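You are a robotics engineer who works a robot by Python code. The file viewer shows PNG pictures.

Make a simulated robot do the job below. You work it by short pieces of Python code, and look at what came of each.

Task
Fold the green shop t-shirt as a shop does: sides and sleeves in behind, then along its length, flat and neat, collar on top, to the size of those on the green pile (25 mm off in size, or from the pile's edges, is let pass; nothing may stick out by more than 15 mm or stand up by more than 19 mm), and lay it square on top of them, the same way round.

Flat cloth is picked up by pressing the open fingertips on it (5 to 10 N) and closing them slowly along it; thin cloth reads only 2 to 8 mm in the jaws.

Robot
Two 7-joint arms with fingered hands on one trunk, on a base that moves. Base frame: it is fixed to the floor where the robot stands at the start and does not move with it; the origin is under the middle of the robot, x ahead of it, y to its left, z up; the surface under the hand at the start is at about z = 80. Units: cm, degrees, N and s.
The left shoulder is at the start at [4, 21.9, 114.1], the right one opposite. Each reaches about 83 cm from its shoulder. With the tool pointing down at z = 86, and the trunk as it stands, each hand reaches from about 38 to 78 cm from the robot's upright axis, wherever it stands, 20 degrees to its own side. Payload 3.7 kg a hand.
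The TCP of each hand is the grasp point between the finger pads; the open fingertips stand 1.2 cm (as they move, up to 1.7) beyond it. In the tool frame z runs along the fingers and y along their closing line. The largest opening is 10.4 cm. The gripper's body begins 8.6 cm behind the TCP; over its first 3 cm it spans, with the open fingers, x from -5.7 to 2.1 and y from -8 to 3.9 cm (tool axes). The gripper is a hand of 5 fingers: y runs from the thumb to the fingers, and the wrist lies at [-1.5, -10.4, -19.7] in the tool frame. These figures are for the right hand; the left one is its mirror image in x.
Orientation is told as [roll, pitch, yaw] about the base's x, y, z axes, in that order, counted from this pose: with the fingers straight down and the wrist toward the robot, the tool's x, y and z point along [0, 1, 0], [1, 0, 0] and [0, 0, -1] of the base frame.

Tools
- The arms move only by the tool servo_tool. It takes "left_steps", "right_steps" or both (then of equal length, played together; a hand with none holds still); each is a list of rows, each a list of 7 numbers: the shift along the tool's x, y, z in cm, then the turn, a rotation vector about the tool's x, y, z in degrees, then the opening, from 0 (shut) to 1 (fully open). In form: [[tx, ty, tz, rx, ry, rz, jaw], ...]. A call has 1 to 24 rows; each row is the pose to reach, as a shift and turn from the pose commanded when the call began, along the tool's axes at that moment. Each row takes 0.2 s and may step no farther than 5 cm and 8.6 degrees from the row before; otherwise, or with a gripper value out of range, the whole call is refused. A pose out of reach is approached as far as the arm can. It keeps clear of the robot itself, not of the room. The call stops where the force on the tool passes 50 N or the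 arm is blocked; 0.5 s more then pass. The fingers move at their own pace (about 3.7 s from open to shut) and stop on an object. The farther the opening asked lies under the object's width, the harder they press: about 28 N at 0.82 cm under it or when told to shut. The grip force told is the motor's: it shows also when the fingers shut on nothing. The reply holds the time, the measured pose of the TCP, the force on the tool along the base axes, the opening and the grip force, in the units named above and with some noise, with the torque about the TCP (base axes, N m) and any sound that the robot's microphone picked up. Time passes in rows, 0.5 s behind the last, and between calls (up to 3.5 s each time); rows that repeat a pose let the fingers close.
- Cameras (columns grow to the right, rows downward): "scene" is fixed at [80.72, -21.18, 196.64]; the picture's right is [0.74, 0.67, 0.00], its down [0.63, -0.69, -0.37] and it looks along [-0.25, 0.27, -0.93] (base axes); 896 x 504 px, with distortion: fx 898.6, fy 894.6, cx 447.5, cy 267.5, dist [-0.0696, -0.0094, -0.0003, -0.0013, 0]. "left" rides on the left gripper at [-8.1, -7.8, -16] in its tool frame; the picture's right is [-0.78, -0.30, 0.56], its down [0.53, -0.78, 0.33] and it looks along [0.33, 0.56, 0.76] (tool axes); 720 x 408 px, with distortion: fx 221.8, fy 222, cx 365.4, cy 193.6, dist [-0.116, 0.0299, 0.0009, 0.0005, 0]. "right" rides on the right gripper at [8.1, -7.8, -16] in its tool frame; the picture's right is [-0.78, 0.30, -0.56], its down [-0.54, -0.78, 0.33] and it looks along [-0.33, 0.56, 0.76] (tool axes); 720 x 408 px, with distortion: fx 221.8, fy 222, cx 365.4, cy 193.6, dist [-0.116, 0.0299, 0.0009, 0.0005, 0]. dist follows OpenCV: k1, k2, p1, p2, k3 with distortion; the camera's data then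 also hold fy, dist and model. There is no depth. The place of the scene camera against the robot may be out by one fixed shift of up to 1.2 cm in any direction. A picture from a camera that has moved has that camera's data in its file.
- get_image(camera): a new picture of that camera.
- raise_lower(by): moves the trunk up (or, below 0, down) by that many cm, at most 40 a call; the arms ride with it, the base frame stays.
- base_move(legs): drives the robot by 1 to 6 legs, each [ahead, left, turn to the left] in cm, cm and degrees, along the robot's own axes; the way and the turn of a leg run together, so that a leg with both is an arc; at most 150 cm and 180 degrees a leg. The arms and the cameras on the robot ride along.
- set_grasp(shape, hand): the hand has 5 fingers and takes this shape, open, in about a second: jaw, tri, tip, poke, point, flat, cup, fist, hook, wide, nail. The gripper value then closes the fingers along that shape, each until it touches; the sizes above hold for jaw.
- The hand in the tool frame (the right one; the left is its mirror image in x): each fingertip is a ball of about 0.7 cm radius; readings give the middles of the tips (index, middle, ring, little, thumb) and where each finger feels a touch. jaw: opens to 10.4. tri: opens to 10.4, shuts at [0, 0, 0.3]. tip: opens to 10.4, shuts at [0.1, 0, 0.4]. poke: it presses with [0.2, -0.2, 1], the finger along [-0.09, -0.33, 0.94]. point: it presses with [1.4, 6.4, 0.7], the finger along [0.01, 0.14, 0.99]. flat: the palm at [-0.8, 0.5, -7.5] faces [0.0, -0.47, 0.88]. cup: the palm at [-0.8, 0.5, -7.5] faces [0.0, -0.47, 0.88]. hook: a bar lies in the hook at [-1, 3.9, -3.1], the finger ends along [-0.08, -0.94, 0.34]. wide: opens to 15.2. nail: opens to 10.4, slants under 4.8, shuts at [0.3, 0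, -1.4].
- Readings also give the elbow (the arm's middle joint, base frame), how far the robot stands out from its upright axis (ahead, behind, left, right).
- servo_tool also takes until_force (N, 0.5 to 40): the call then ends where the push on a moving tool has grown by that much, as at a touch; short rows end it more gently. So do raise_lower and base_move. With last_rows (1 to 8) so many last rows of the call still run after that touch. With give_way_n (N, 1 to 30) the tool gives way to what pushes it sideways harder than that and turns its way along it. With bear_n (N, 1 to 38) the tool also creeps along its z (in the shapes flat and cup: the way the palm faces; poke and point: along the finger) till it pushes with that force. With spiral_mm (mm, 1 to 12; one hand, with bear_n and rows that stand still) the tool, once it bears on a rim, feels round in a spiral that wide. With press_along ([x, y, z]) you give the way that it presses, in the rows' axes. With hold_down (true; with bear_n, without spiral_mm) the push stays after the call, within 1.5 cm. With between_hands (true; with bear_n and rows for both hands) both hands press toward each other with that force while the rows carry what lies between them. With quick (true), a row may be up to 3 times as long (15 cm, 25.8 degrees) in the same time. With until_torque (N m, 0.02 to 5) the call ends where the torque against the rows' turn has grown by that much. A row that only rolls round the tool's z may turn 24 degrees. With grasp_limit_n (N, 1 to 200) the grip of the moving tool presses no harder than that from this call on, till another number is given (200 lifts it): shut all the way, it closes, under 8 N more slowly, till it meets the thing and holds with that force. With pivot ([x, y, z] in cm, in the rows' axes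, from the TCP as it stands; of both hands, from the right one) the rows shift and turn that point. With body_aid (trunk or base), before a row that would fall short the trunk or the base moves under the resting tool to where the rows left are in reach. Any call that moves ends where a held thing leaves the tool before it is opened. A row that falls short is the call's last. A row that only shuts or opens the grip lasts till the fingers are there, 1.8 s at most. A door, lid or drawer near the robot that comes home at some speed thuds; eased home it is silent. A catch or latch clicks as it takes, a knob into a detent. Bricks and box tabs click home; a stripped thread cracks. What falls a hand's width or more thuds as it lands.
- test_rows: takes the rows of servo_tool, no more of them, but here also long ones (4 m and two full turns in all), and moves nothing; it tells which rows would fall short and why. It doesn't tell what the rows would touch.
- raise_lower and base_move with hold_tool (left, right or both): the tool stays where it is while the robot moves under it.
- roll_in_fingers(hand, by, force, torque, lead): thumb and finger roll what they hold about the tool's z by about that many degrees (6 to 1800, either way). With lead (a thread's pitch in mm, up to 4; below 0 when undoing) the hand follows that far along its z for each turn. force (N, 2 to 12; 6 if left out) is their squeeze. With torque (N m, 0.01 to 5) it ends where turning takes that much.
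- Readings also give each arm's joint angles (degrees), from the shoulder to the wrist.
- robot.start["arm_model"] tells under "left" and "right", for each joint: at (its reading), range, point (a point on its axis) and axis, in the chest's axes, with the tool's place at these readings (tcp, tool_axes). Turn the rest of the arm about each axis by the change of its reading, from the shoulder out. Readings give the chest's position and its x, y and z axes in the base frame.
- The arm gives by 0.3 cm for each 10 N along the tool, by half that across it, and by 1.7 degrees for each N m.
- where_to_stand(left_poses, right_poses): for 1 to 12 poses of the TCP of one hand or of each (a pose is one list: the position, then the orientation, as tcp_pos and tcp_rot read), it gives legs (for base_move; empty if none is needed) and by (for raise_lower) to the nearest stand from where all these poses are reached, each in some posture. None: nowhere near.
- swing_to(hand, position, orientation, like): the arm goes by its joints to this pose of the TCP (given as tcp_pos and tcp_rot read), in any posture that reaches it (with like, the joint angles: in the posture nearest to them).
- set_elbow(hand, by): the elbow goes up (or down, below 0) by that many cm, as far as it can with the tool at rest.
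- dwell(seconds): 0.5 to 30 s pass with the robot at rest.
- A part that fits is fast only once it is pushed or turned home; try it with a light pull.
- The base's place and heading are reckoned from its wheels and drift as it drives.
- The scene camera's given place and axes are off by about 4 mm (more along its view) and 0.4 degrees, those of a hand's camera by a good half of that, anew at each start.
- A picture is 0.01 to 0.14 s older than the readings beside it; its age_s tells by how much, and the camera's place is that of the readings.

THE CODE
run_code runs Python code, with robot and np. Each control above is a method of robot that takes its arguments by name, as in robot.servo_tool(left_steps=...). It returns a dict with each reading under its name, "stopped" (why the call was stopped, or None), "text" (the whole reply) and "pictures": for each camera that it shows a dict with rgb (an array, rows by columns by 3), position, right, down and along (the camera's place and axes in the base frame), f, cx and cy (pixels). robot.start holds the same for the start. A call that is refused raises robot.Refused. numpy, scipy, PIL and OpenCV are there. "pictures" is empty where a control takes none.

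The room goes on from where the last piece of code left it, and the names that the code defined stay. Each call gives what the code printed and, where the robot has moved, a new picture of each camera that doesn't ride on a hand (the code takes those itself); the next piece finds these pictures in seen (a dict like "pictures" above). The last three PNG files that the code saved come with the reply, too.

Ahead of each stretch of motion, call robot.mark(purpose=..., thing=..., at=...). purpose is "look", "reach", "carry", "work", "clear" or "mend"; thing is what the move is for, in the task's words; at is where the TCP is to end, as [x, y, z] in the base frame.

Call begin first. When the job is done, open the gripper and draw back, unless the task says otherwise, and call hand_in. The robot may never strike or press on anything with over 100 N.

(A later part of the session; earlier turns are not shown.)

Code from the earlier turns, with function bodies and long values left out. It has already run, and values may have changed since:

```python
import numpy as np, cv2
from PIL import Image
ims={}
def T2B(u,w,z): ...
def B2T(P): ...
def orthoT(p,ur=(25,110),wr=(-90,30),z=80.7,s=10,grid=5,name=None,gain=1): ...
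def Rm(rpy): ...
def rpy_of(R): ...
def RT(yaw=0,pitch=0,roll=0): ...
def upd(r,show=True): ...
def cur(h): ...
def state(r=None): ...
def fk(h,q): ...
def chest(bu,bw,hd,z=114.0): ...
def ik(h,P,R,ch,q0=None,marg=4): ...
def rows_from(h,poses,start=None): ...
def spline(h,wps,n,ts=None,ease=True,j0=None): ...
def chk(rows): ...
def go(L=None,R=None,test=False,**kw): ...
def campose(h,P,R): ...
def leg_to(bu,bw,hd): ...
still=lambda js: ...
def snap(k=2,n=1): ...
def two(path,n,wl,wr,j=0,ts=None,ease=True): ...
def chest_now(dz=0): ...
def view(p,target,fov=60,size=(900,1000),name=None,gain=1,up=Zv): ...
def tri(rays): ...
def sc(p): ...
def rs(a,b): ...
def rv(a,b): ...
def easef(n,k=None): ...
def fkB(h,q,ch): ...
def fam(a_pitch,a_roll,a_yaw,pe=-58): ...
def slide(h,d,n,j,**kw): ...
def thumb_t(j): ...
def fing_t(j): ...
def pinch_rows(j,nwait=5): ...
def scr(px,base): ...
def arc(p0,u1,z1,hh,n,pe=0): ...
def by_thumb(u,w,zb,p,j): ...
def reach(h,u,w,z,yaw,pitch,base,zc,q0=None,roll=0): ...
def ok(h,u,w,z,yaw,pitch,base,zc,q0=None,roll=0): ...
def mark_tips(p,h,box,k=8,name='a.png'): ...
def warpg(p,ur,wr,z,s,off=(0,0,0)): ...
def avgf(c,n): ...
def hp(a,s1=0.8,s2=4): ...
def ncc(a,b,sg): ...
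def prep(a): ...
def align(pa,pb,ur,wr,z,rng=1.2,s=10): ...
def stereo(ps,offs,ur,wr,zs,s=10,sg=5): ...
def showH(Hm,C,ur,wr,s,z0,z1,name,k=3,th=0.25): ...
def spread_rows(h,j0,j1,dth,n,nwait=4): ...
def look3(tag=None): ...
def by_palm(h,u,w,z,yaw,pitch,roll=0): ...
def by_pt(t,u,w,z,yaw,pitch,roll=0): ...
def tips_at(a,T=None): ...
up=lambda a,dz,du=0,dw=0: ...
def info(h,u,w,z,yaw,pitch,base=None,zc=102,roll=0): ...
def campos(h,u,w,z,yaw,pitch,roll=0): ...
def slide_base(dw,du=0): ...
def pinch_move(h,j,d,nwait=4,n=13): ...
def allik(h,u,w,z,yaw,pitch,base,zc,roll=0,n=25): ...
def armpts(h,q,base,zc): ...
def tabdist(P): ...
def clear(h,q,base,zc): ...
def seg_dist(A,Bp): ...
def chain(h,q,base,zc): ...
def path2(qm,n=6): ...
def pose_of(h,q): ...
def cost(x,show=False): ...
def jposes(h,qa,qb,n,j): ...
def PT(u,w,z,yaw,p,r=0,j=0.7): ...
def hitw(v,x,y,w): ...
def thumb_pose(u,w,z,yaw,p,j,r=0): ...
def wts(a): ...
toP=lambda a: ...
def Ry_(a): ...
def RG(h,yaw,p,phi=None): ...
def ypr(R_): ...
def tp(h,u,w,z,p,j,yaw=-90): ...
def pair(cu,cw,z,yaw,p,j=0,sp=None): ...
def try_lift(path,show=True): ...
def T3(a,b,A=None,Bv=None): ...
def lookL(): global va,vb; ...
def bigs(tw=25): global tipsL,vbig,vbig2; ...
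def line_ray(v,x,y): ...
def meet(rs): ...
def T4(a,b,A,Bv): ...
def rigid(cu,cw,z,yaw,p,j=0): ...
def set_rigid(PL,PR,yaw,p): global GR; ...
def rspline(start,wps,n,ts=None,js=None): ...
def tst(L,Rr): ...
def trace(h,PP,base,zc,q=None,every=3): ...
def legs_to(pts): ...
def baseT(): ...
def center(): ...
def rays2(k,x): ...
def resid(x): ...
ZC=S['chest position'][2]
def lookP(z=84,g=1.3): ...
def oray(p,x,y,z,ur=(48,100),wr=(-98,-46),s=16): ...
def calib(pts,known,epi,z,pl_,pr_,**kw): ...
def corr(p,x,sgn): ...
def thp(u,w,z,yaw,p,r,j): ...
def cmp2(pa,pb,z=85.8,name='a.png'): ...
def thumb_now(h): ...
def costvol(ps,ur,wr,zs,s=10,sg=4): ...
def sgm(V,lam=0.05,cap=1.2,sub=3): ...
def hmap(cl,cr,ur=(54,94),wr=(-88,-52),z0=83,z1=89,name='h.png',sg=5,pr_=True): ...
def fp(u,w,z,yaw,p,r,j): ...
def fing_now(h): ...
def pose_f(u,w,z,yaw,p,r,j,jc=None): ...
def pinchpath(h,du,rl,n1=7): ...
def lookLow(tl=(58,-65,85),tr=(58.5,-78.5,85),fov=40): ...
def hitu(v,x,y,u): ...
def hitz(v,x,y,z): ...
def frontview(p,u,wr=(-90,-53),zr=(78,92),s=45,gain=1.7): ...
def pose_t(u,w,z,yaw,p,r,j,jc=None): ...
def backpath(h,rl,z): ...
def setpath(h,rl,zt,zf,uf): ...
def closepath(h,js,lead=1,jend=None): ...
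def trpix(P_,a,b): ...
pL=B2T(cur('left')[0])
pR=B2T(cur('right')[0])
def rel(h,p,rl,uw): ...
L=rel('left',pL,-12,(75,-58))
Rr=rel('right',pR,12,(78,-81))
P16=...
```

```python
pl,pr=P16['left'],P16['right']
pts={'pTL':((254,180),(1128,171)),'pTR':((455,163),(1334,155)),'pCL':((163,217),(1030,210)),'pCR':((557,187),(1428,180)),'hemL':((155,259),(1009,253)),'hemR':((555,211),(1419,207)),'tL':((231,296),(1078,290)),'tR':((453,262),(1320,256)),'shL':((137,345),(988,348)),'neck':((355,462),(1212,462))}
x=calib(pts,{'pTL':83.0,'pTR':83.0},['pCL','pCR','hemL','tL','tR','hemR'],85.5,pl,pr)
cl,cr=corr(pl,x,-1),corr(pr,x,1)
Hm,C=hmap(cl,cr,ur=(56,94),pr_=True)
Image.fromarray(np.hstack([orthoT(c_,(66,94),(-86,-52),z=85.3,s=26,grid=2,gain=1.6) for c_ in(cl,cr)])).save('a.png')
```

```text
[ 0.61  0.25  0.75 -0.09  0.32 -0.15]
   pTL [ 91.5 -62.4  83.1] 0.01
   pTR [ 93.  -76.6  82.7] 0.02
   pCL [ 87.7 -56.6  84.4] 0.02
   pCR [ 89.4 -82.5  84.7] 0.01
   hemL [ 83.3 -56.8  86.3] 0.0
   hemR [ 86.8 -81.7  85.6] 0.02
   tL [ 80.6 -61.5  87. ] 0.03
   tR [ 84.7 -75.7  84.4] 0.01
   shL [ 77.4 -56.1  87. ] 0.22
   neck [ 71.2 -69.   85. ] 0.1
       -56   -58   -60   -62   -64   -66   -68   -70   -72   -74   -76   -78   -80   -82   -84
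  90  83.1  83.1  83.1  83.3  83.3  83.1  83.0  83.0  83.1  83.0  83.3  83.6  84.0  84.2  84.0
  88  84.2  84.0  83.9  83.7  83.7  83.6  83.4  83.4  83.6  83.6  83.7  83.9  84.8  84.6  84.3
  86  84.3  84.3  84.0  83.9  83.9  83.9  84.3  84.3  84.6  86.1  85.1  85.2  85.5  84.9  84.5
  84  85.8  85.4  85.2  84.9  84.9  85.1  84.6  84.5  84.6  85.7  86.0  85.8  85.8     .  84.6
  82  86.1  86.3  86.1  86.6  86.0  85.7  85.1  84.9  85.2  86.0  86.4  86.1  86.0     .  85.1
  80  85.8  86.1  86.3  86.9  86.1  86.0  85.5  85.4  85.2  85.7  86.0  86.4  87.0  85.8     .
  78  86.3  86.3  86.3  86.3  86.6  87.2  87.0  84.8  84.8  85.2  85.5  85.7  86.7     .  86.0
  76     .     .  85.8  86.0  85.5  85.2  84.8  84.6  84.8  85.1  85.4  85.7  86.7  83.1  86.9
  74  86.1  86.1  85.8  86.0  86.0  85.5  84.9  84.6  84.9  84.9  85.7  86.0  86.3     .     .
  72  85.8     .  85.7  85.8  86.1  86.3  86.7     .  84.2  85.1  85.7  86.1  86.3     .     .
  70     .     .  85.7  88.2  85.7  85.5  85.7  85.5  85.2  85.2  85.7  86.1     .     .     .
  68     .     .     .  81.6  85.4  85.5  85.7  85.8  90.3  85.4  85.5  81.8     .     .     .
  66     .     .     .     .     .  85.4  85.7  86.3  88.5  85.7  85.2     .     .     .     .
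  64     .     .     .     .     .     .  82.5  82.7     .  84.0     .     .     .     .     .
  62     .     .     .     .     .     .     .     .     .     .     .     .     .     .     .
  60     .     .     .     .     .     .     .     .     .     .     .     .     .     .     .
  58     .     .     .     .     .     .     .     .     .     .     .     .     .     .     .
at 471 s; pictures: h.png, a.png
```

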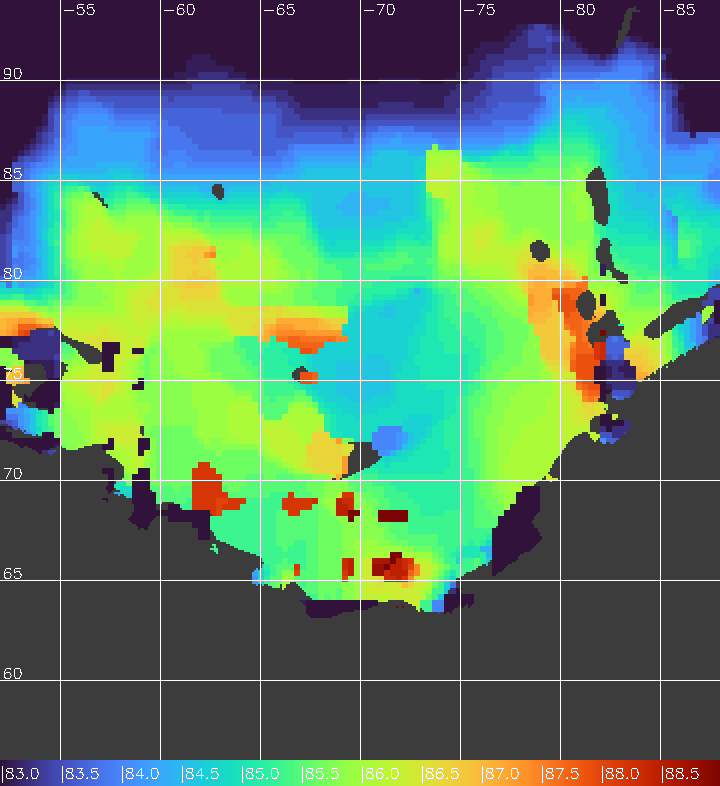

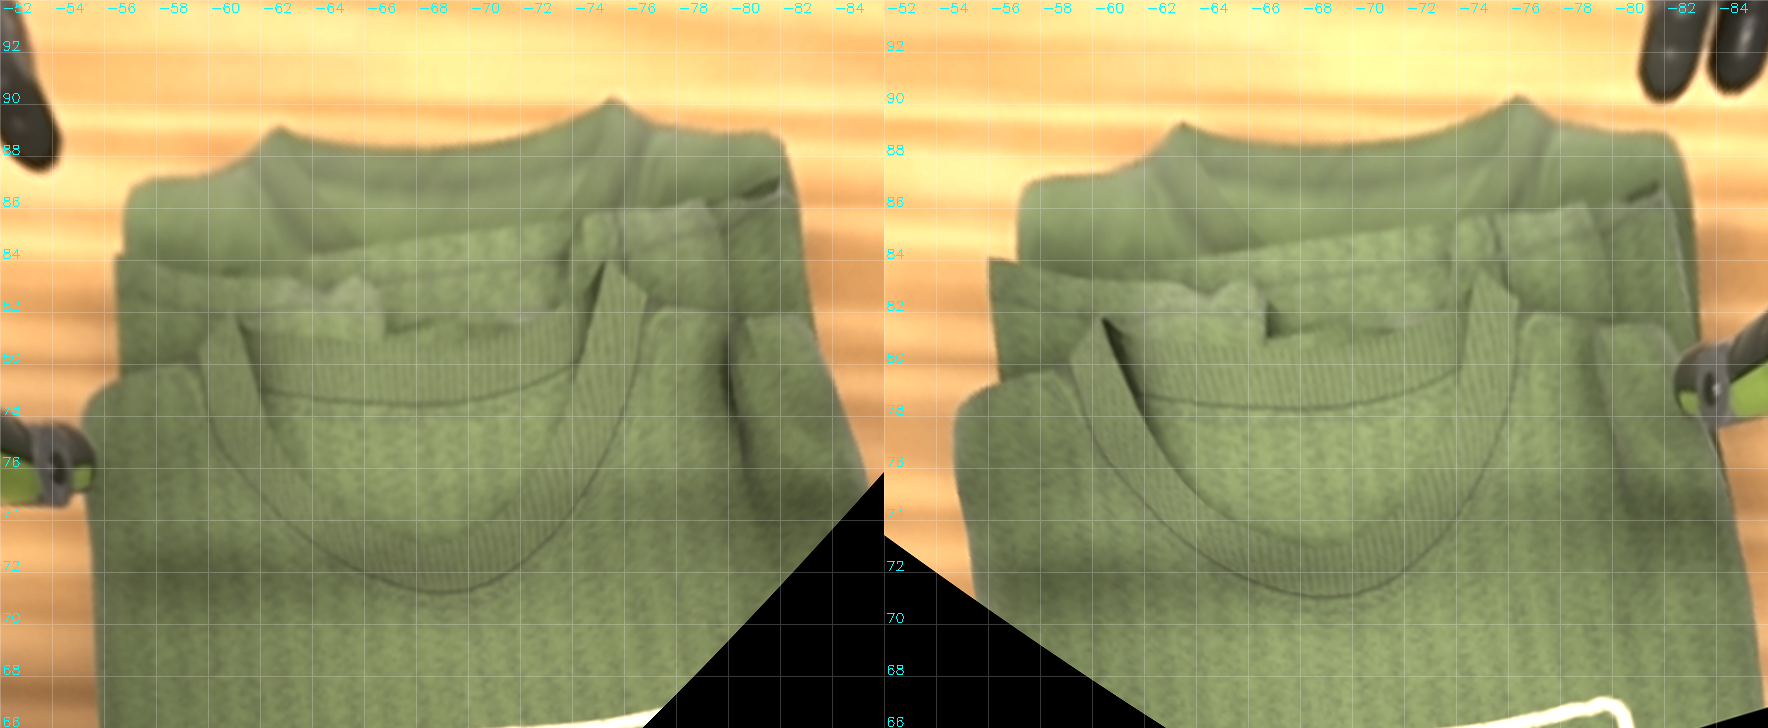

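```python
L=spline('left',[thp(76.0,-58.0,89.5,6,-22,0,0.5),thp(76.3,-58.0,86.0,6,-24,0,0.5)],9)
Rr=spline('right',[thp(78.3,-81.0,90,6,-26,8,0.5),thp(78.5,-81.4,86.3,6,-28,8,0.5)],9)
print(info('right',*thp(87.6,-82.2,85.8,6,-28,8,0.5)[:5],zc=ZC,roll=8),info('left',*thp(86.5,-58.8,85.5,6,-24,0,0.5)[:5],zc=ZC))
if tst(L,Rr):
    robot.mark(purpose='work',thing='slide the collar half of the green t-shirt to the pile\'s size',at=[float(x) for x in T2B(89.3,-58.6,87)])
    go(L,Rr)
    r=robot.servo_tool(left_steps=still([0.5]*3)+slide('left',(5.0,-0.3,0),13,0.5),right_steps=still([0.5]*3)+slide('right',(4.3,-0.5,0),13,0.5),bear_n=4);upd(r)
    print({h:thumb_now(h).round(2) for h in('left','right')})
    lookP(85.5)
    P17=dict(left=ims['left'],right=ims['right'])
```

```text
[48, 14, -34, 51, 26, -24, 16] e0.00 el[44, -95, 102] d56.9 [72, 7, -99, 45, 16, -42, 89] e0.00 el[49, -43, 111] d58.0
['every row is in reach']
steps [(np.float64(1.42), np.float64(2.75)), (np.float64(1.53), np.float64(3.4))]
t 473.8 stopped None base [33.99, -60.13, 17.6] T [ 15.4 -67.3] chest z 121.41
  left T [ 79.2  -57.65  87.69] r/p/y [  0.2 -23.6   5.6] F [0.2, -0.3, 0.0] w 5.15 gf 0.1 q [71, 24, -99, 84, 8, -63, 96]
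  right T [ 81.38 -81.19  88.12] r/p/y [  8.1 -27.8   5.7] F [0.1, -0.6, 1.2] w 5.15 gf 0.0 q [30, 19, -28, 83, 12, -38, 28]
t 477.5 stopped None base [33.99, -60.13, 17.6] T [ 15.4 -67.3] chest z 121.41
  left T [ 84.51 -57.93  86.87] r/p/y [  0.  -23.6   5.6] F [-2.2, -1.5, 3.0] w 5.17 gf 0.0 q [70, 17, -97, 66, 10, -53, 92]
  right T [ 85.98 -81.56  87.44] r/p/y [  8.2 -27.8   5.6] F [-0.4, -0.5, 0.8] w 5.17 gf 0.1 q [38, 17, -31, 68, 16, -32, 24]
{'left': array([ 81.59, -58.22,  85.29]), 'right': array([ 83.17, -81.8 ,  85.65])}
at 477 s; pictures: scene, a.png, left.png, right.png
```

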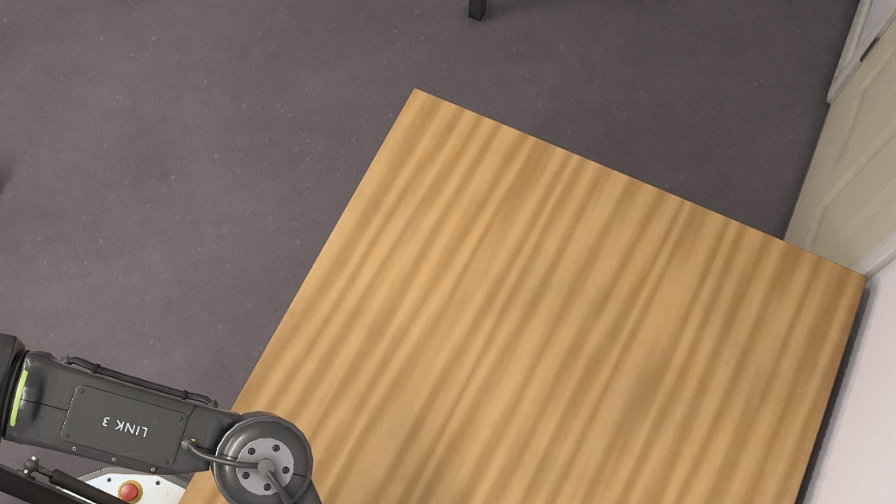

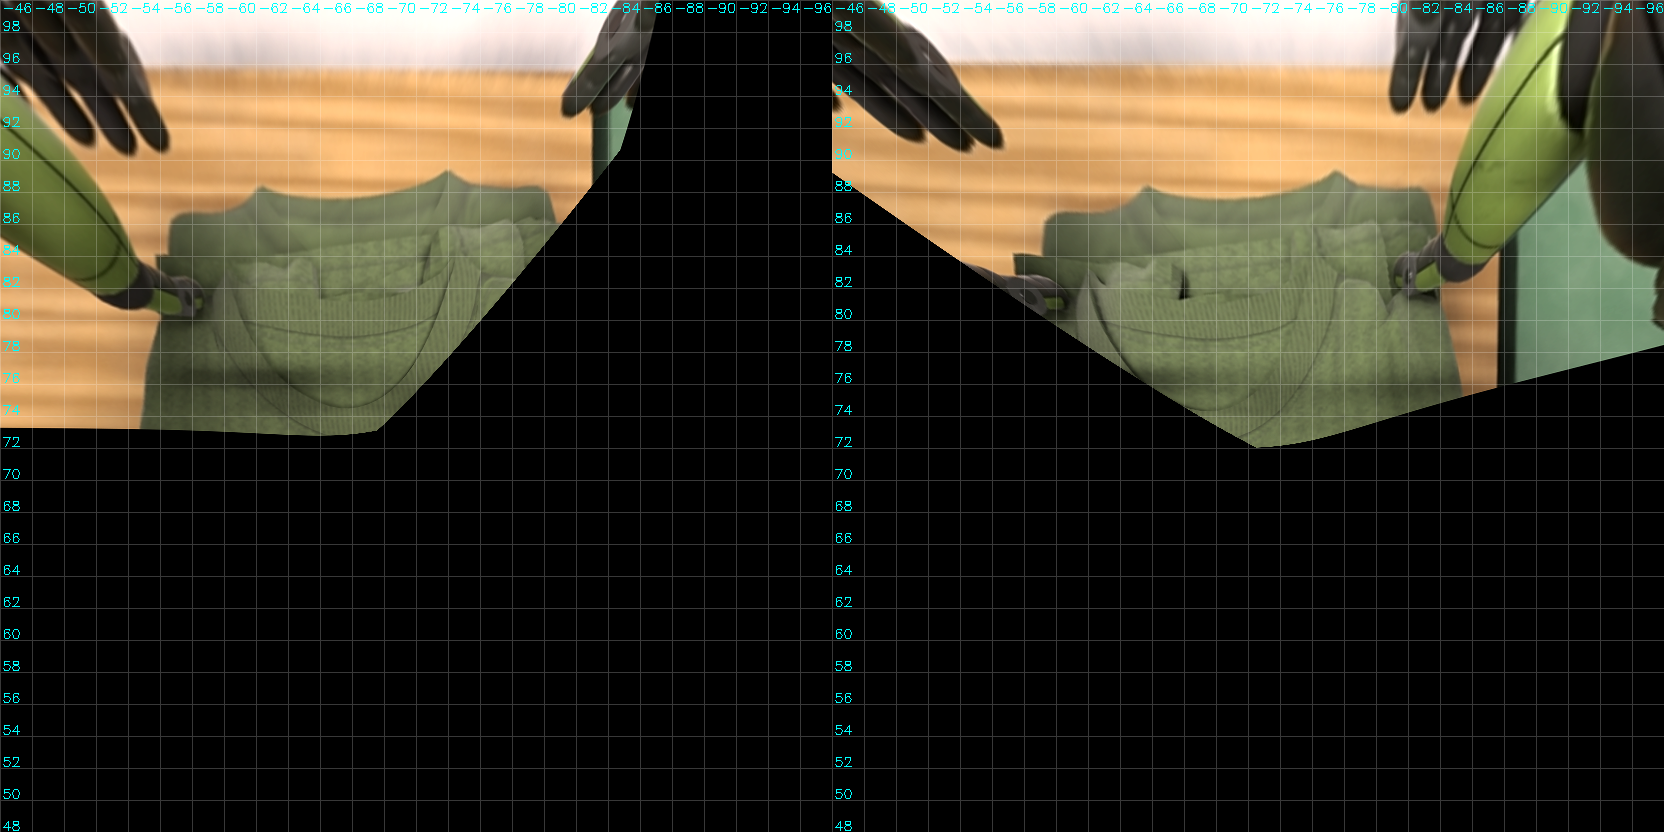

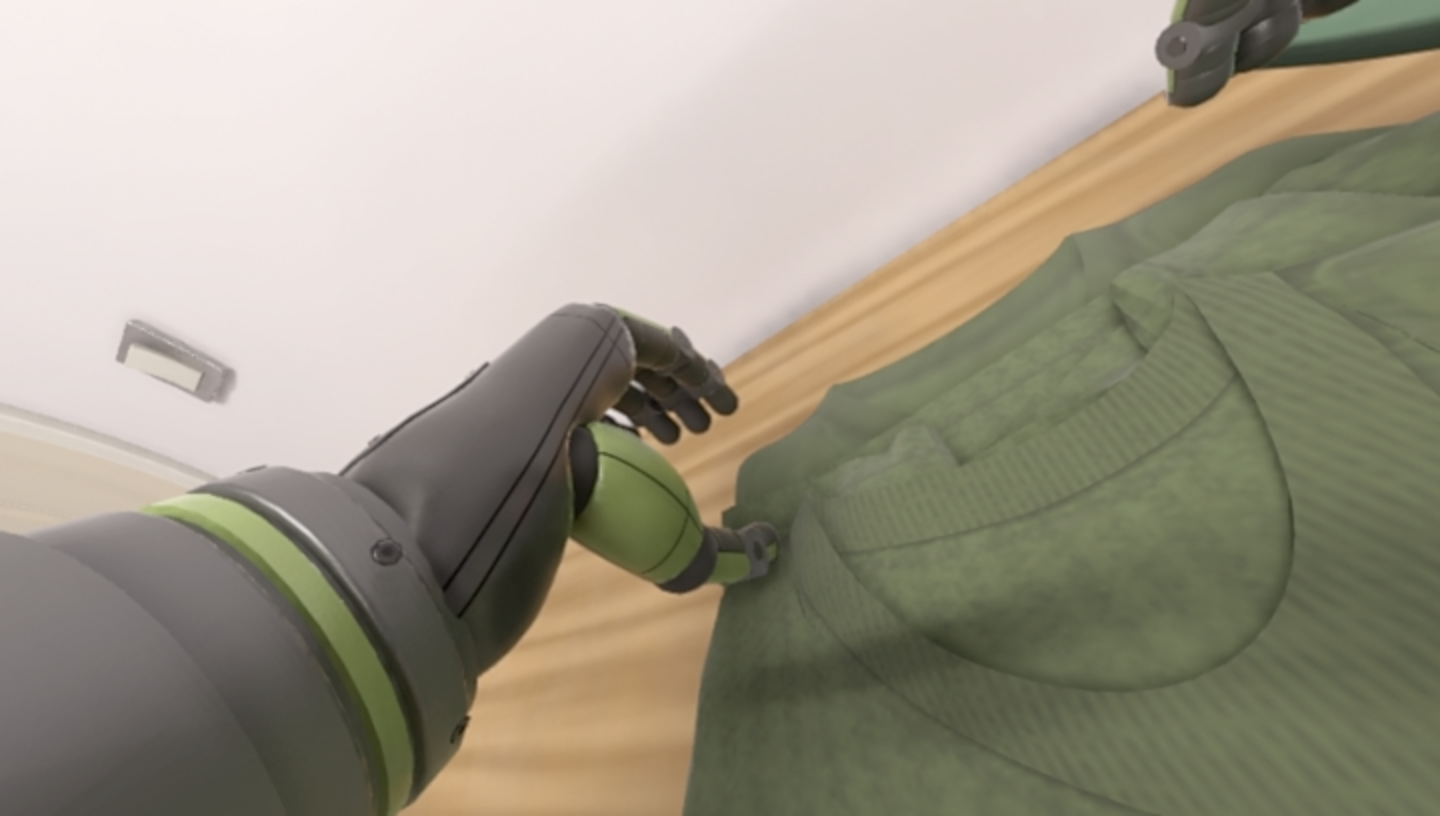

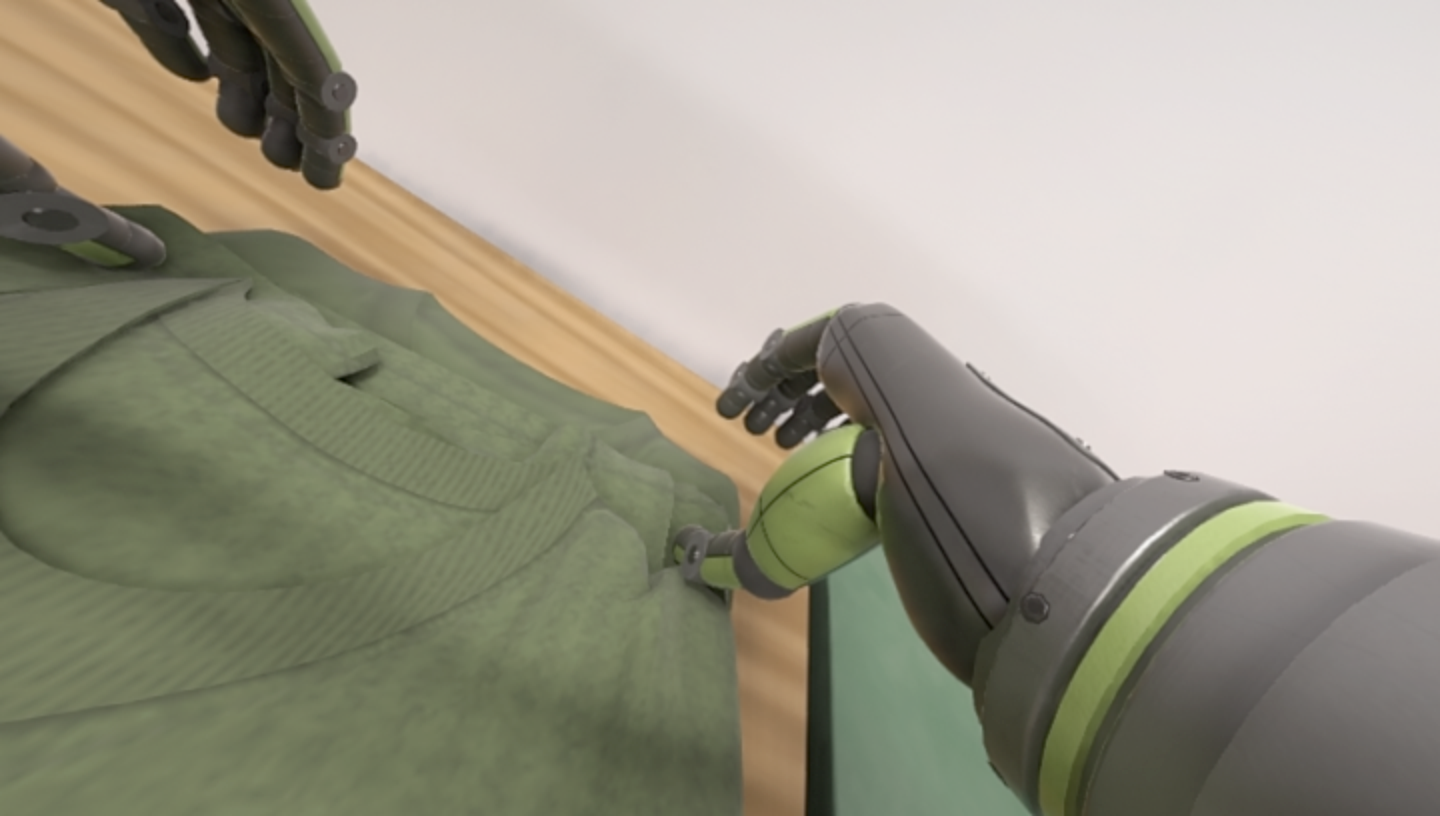

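```python
rows=[]
for p_ in(P16,P17):
    rows.append(np.hstack([orthoT(p_[c],(70,90),(-86,-52),z=85.6,s=26,grid=2,gain=1.7) for c in('left','right')]))
Image.fromarray(np.vstack(rows)).save('a.png')
a=view(P17['left'],T2B(81,-58,85.5),fov=38,size=(900,800),gain=1.7)['rgb'];b=view(P17['right'],T2B(82,-80,85.5),fov=38,size=(900,800),gain=1.7)['rgb']
Image.fromarray(np.hstack([a,b])).save('left.png')
print(r['text'][:1500])
```

```text
t: 477.5
left_tcp_pos: [97.54, -31.37, 86.87]
left_tcp_rot: [0.0, -23.6, 22.2]
left_force: [-2.2, -1.5, 3.0]
left_torque: [-0.03, 0.11, 0.04]
left_grip_width: 5.17
left_grip_force: 0.0
left_shape: jaw
left_fingertips: [[-0.56, 3.29, 0.32], [1.15, 3.35, 0.39], [2.75, 3.38, -0.03], [4.1, 3.57, -1.24], [0.07, -3.38, 0.32]]
left_joint angles: [70.4, 17.1, -97.1, 66.3, 10.2, -52.9, 92.4]
left_elbow: [56.9, -22.41, 110.9]
right_tcp_pos: [105.7, -53.6, 87.44]
right_tcp_rot: [8.2, -27.8, 22.2]
right_force: [-0.4, -0.5, 0.8]
right_torque: [-0.01, 0.07, 0.04]
right_grip_width: 5.17
right_grip_force: 0.1
right_shape: jaw
right_fingertips: [[0.64, 3.2, 0.42], [-1.1, 3.32, 0.4], [-2.71, 3.3, 0.01], [-4.19, 3.52, -1.19], [-0.02, -3.39, 0.28]]
right_joint angles: [38.4, 16.6, -30.6, 67.8, 16.5, -31.6, 23.6]
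right_elbow: [66.3, -81.61, 98.5]
left joints allow a turn about the tool's z of: [90.0, -60.0]
right joints allow a turn about the tool's z of: [110.0, -20.0]
trunk travel left (down, up): [-45.2, 2.0]
robot x, y, heading: [33.99, -60.13, 17.6]
stands out: [75.0, 30.0, 36.0, 37.0]
chest position: [34.43, -60.13, 121.41]
chest axes: [[0.9547, 0.2976, -0.0025], [-0.2976, 0.9547, 0.0004], [0.0025, 0.0004, 1.0]]
stops so far: 1
at 477 s; pictures: a.png, left.png
```

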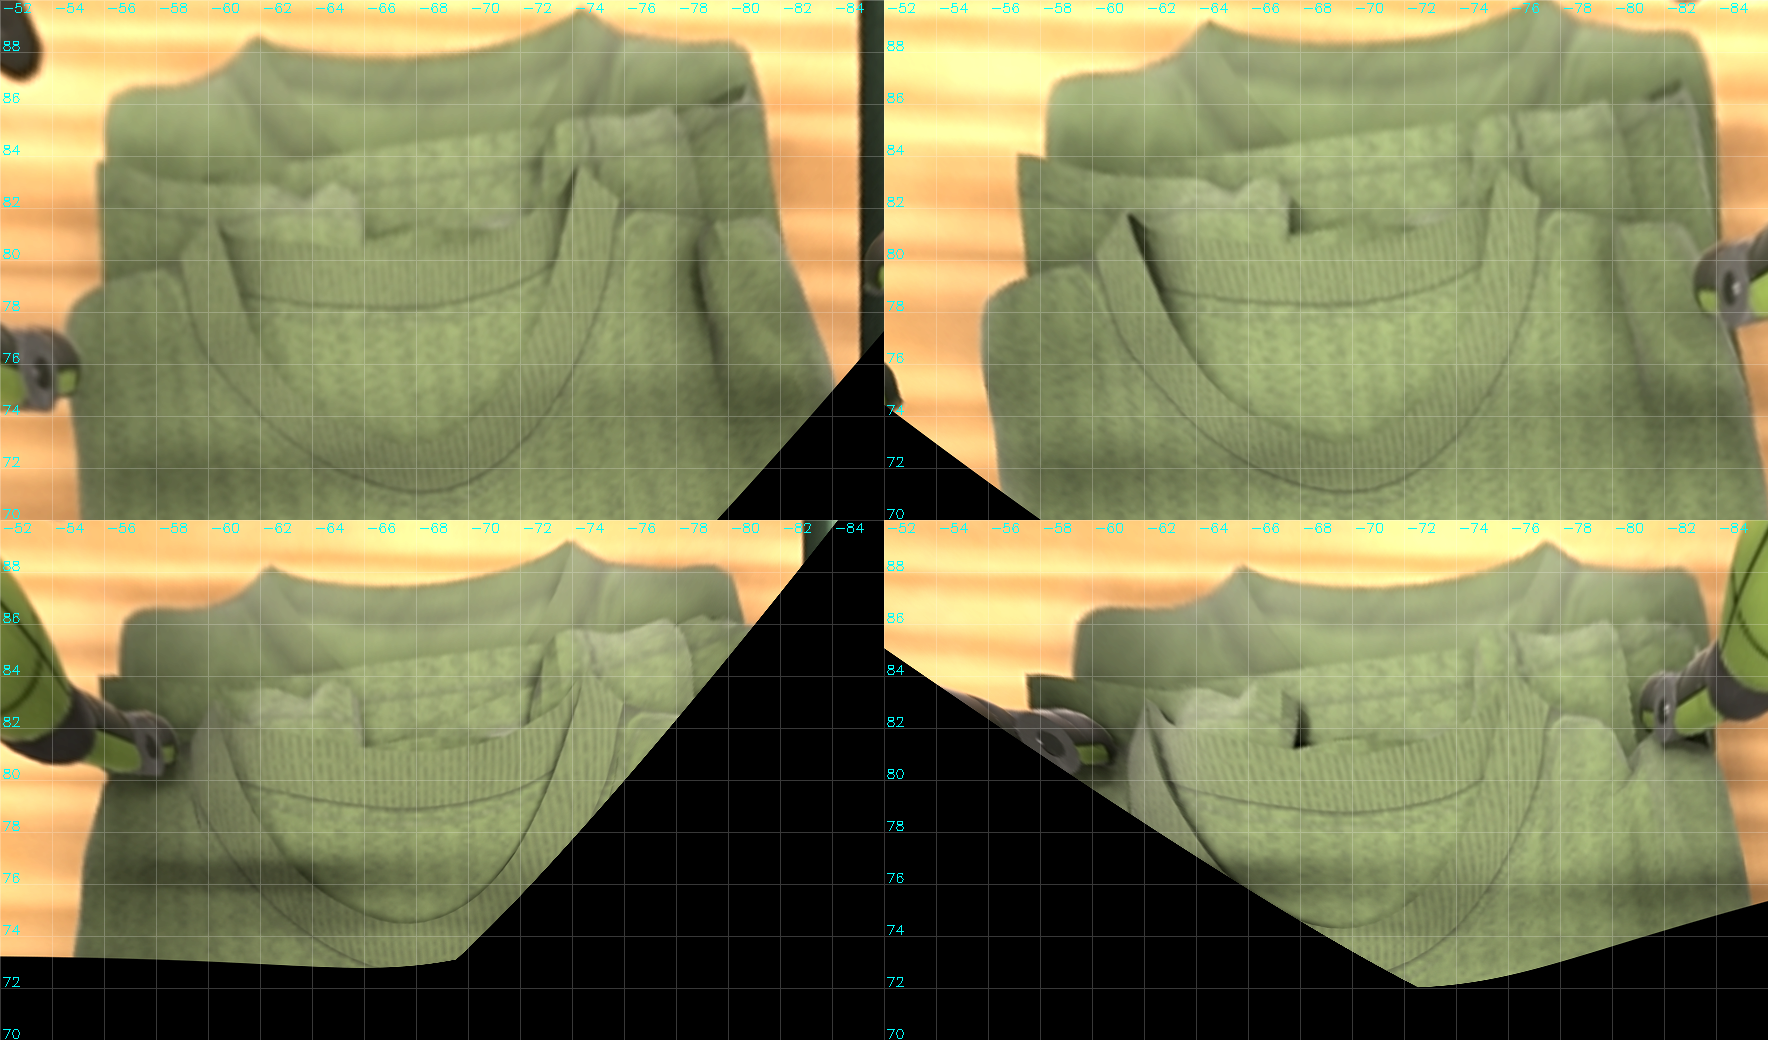

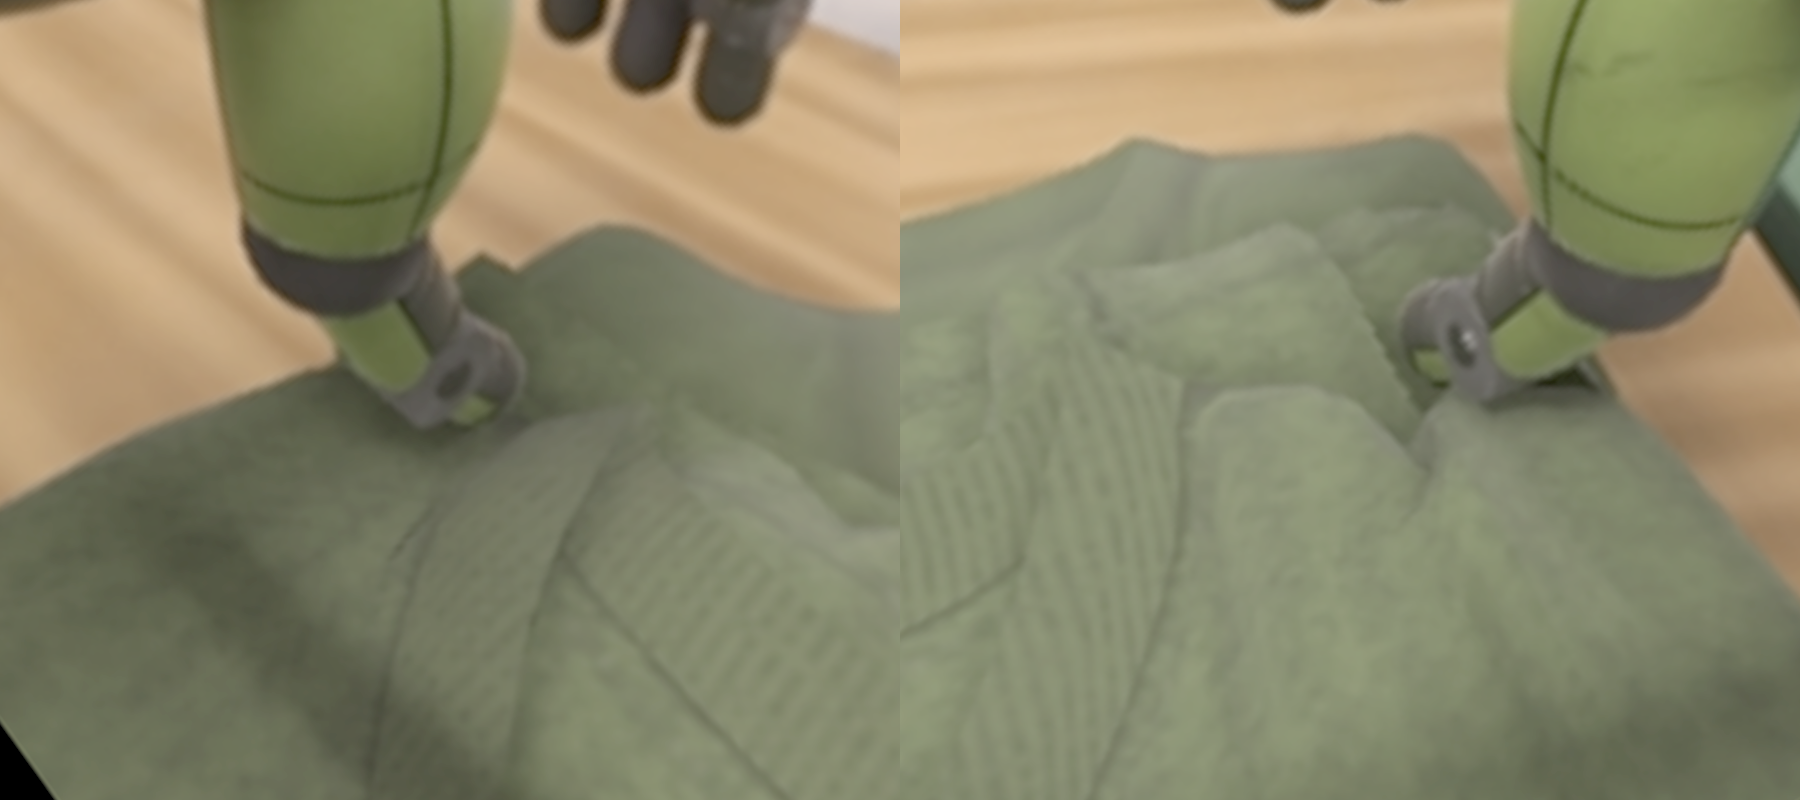

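```python
L=spline('left',[thp(81.2,-58.1,87.6,6,-24,0,0.5),thp(78.2,-57.8,87.6,6,-24,0,0.5),thp(77.8,-57.8,85.2,6,-24,0,0.5)],10)
Rr=spline('right',[thp(82.9,-81.8,88.0,6,-28,8,0.5),thp(79.0,-81.8,88.1,6,-28,8,0.5),thp(78.4,-81.8,85.55,6,-28,8,0.5)],10)
if tst(L,Rr):
    robot.mark(purpose='mend',thing='slide the collar half of the green t-shirt to the pile\'s size',at=[float(x) for x in T2B(83,-57.8,87)])
    go(L,Rr)
    r=robot.servo_tool(left_steps=still([0.5]*4),right_steps=still([0.5]*4),bear_n=10);upd(r)
    P18=dict(left=avgf('left',6),right=avgf('right',6))
    r=robot.servo_tool(left_steps=slide('left',(2.0,-0.1,0),9,0.5),right_steps=slide('right',(2.0,-0.1,0),9,0.5),bear_n=11);upd(r)
    print({h:thumb_now(h).round(2) for h in('left','right')})
    P19=dict(left=avgf('left',6),right=avgf('right',6))
    def farcmp(Ps,ur=(70,90),z=85.6):
        Image.fromarray(np.vstack([np.hstack([orthoT(p_[c],ur,(-86,-52),z=z,s=26,grid=2,gain=1.7) for c in('left','right')]) for p_ in Ps])).save('a.png')
    farcmp([P18,P19])
    a=view(P19['left'],T2B(81,-58,85.5),fov=38,size=(900,800),gain=1.7)['rgb'];b=view(P19['right'],T2B(82,-80,85.5),fov=38,size=(900,800),gain=1.7)['rgb']
    Image.fromarray(np.hstack([a,b])).save('left.png')
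```

```text
['every row is in reach']
steps [(np.float64(1.32), np.float64(0.25)), (np.float64(1.56), np.float64(0.18))]
t 479.9 stopped None base [33.99, -60.14, 17.6] T [ 15.4 -67.3] chest z 121.39
  left T [ 80.72 -57.49  86.9 ] r/p/y [ -0.1 -24.2   6. ] F [-0.6, -0.1, 3.4] w 5.04 gf 0.0 q [69, 22, -97, 78, 6, -60, 96]
  right T [ 81.21 -81.5   87.68] r/p/y [  7.8 -28.4   6.3] F [-0.6, -1.1, 5.9] w 5.02 gf 0.1 q [30, 20, -28, 82, 12, -37, 27]
t 481.2 stopped None base [33.99, -60.13, 17.6] T [ 15.4 -67.3] chest z 121.36
  left T [ 80.92 -57.54  86.81] r/p/y [ -0.1 -24.    6. ] F [-2.7, -0.8, 10.1] w 5.15 gf 0.1 q [69, 22, -97, 77, 7, -59, 95]
  right T [ 81.32 -81.49  87.64] r/p/y [  7.8 -28.4   6.3] F [-0.2, -1.2, 9.3] w 5.17 gf 0.1 q [30, 19, -28, 82, 12, -36, 26]
t 483.5 stopped None base [33.99, -60.13, 17.6] T [ 15.4 -67.3] chest z 121.35
  left T [ 82.73 -57.69  86.9 ] r/p/y [ -0.1 -23.9   5.9] F [-3.7, -1.2, 5.7] w 5.1 gf 0.0 q [69, 19, -96, 72, 8, -56, 94]
  right T [ 83.19 -81.52  87.57] r/p/y [  7.9 -28.    6.2] F [-3.5, -1.0, 6.3] w 5.15 gf 0.1 q [34, 18, -29, 76, 15, -35, 25]
{'left': array([ 79.81, -57.99,  85.31]), 'right': array([ 80.39, -81.79,  85.77])}
at 484 s; pictures: scene, a.png, left.png
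```

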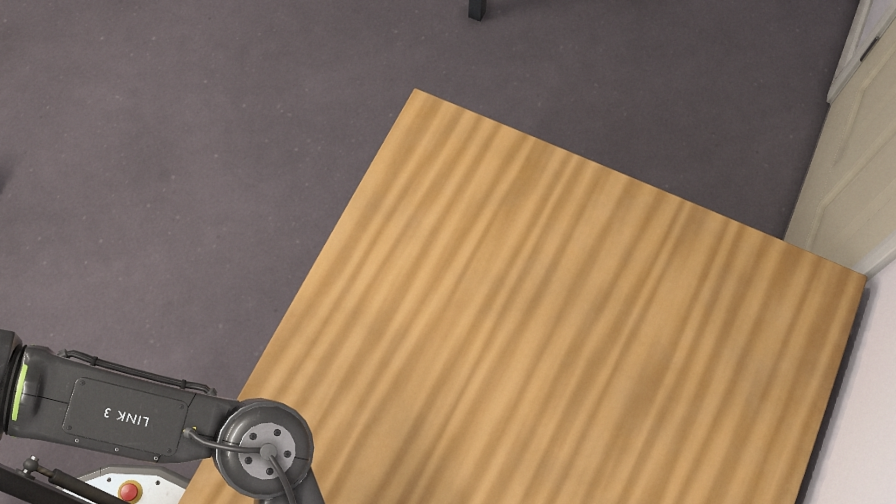

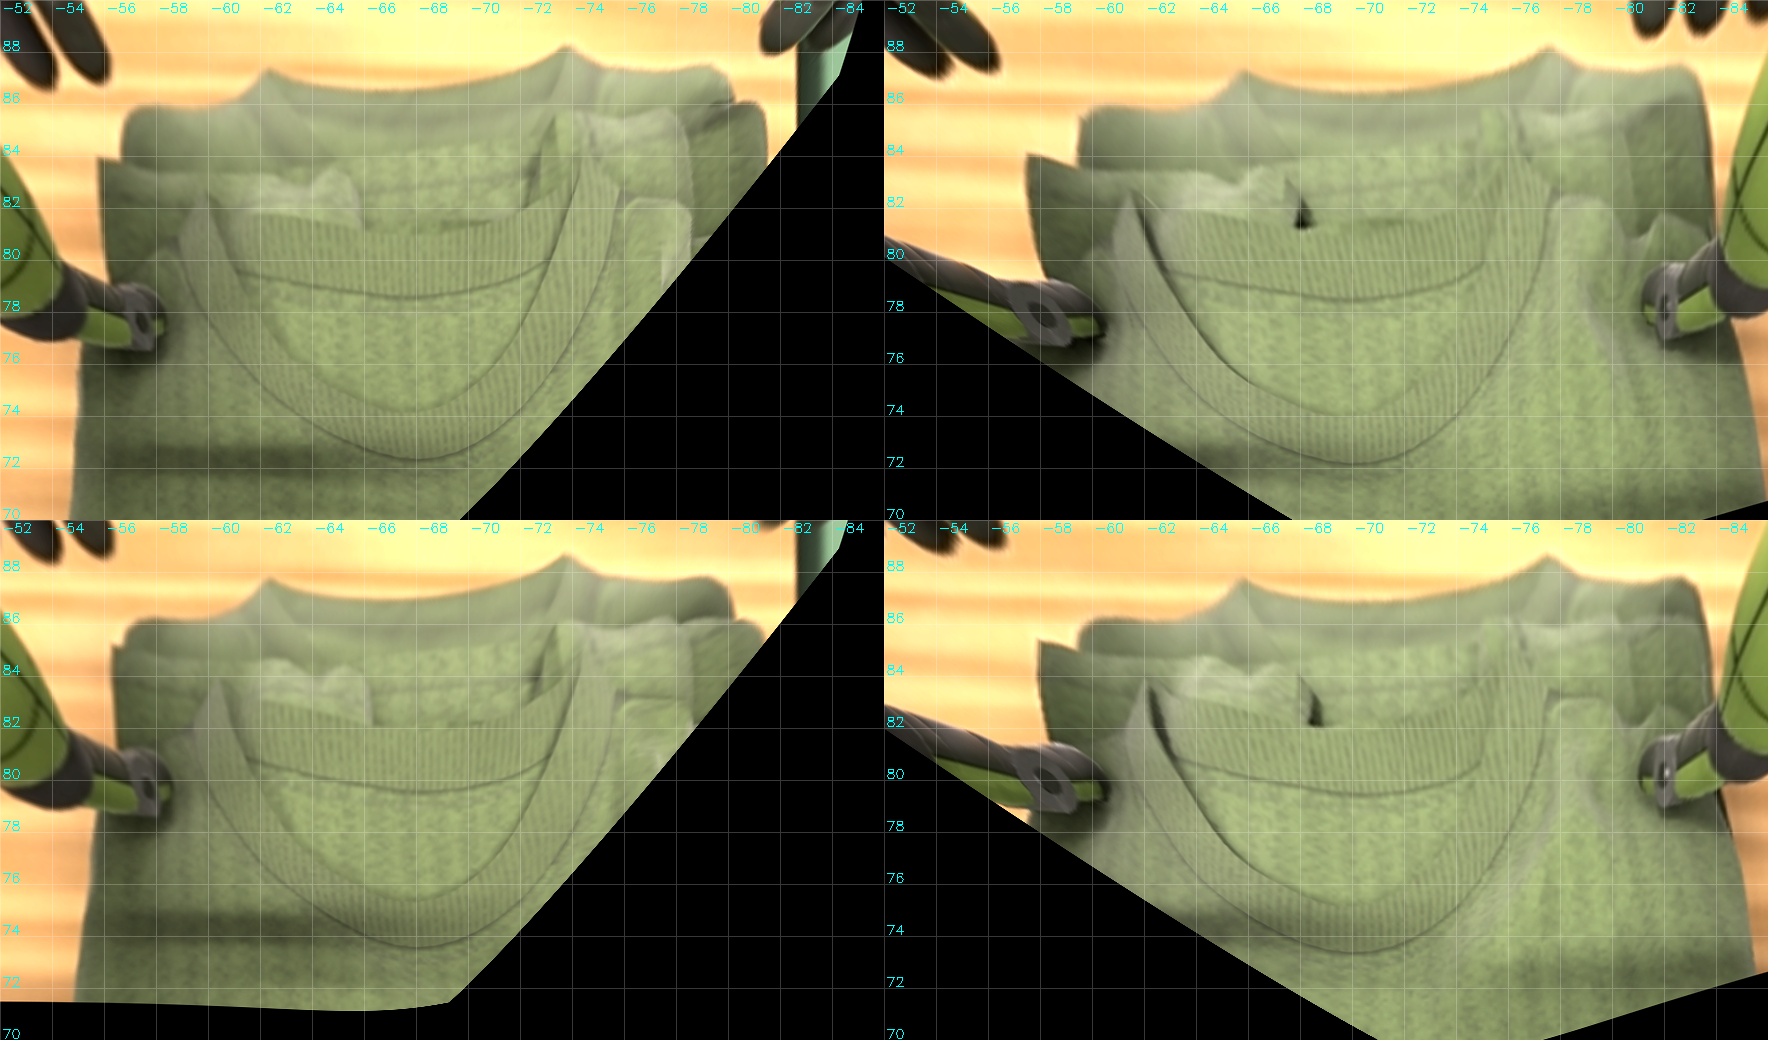

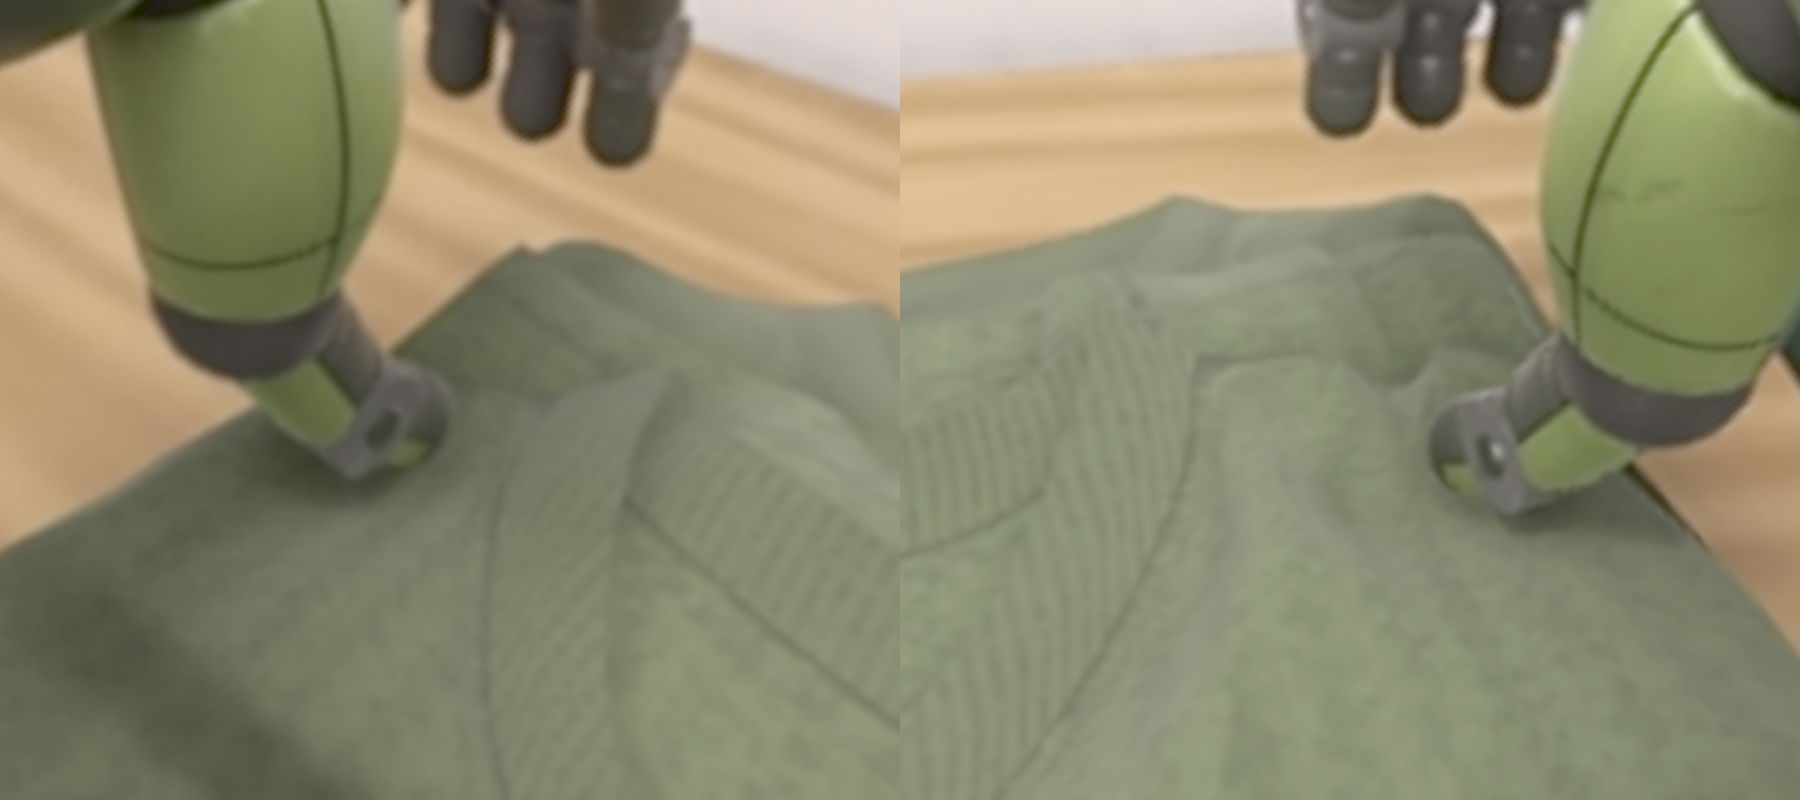

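```python
L=spline('left',[thp(79.5,-58.1,87.8,6,-22,0,0.5),thp(73.4,-59.2,89.0,6,1,0,0.5)],11)
Rr=spline('right',[thp(80.1,-81.8,88.3,6,-26,8,0.5),thp(74.4,-81.5,89.4,6,1,0,0.5)],11)
print(campos('left',*thp(73.4,-59.2,89.0,6,1,0,0.5)[:6]),campos('right',*thp(74.4,-81.5,89.4,6,1,0,0.5)[:6]))
if tst(L,Rr):
    robot.mark(purpose='mend',thing='shoulders of the green t-shirt (pinch them)',at=[float(x) for x in T2B(76.6,-58.9,86)])
    go(L,Rr)
    lookP(85.8)
    P20=dict(left=ims['left'],right=ims['right'])
    farcmp([P20],ur=(66,92))
```

```text
[ 70.07926804 -67.69364006 105.34562152] [ 69.38590694 -73.88238535 105.74562152]
['every row is in reach']
steps [(np.float64(1.22), np.float64(4.05)), (np.float64(1.42), np.float64(4.88))]
t 486.5 stopped None base [33.99, -60.13, 17.6] T [ 15.4 -67.3] chest z 121.38
  left T [ 76.85 -58.77  88.81] r/p/y [0.3 0.6 6.3] F [0.6, -0.3, -0.3] w 5.2 gf 0.1 q [76, 21, -92, 77, 43, -66, 73]
  right T [ 77.81 -81.2   89.21] r/p/y [0.1 0.6 5.8] F [0.1, -0.2, 0.0] w 5.17 gf 0.0 q [45, 17, -34, 80, 22, -76, 24]
at 486 s; pictures: scene, left.png, right.png, a.png
```

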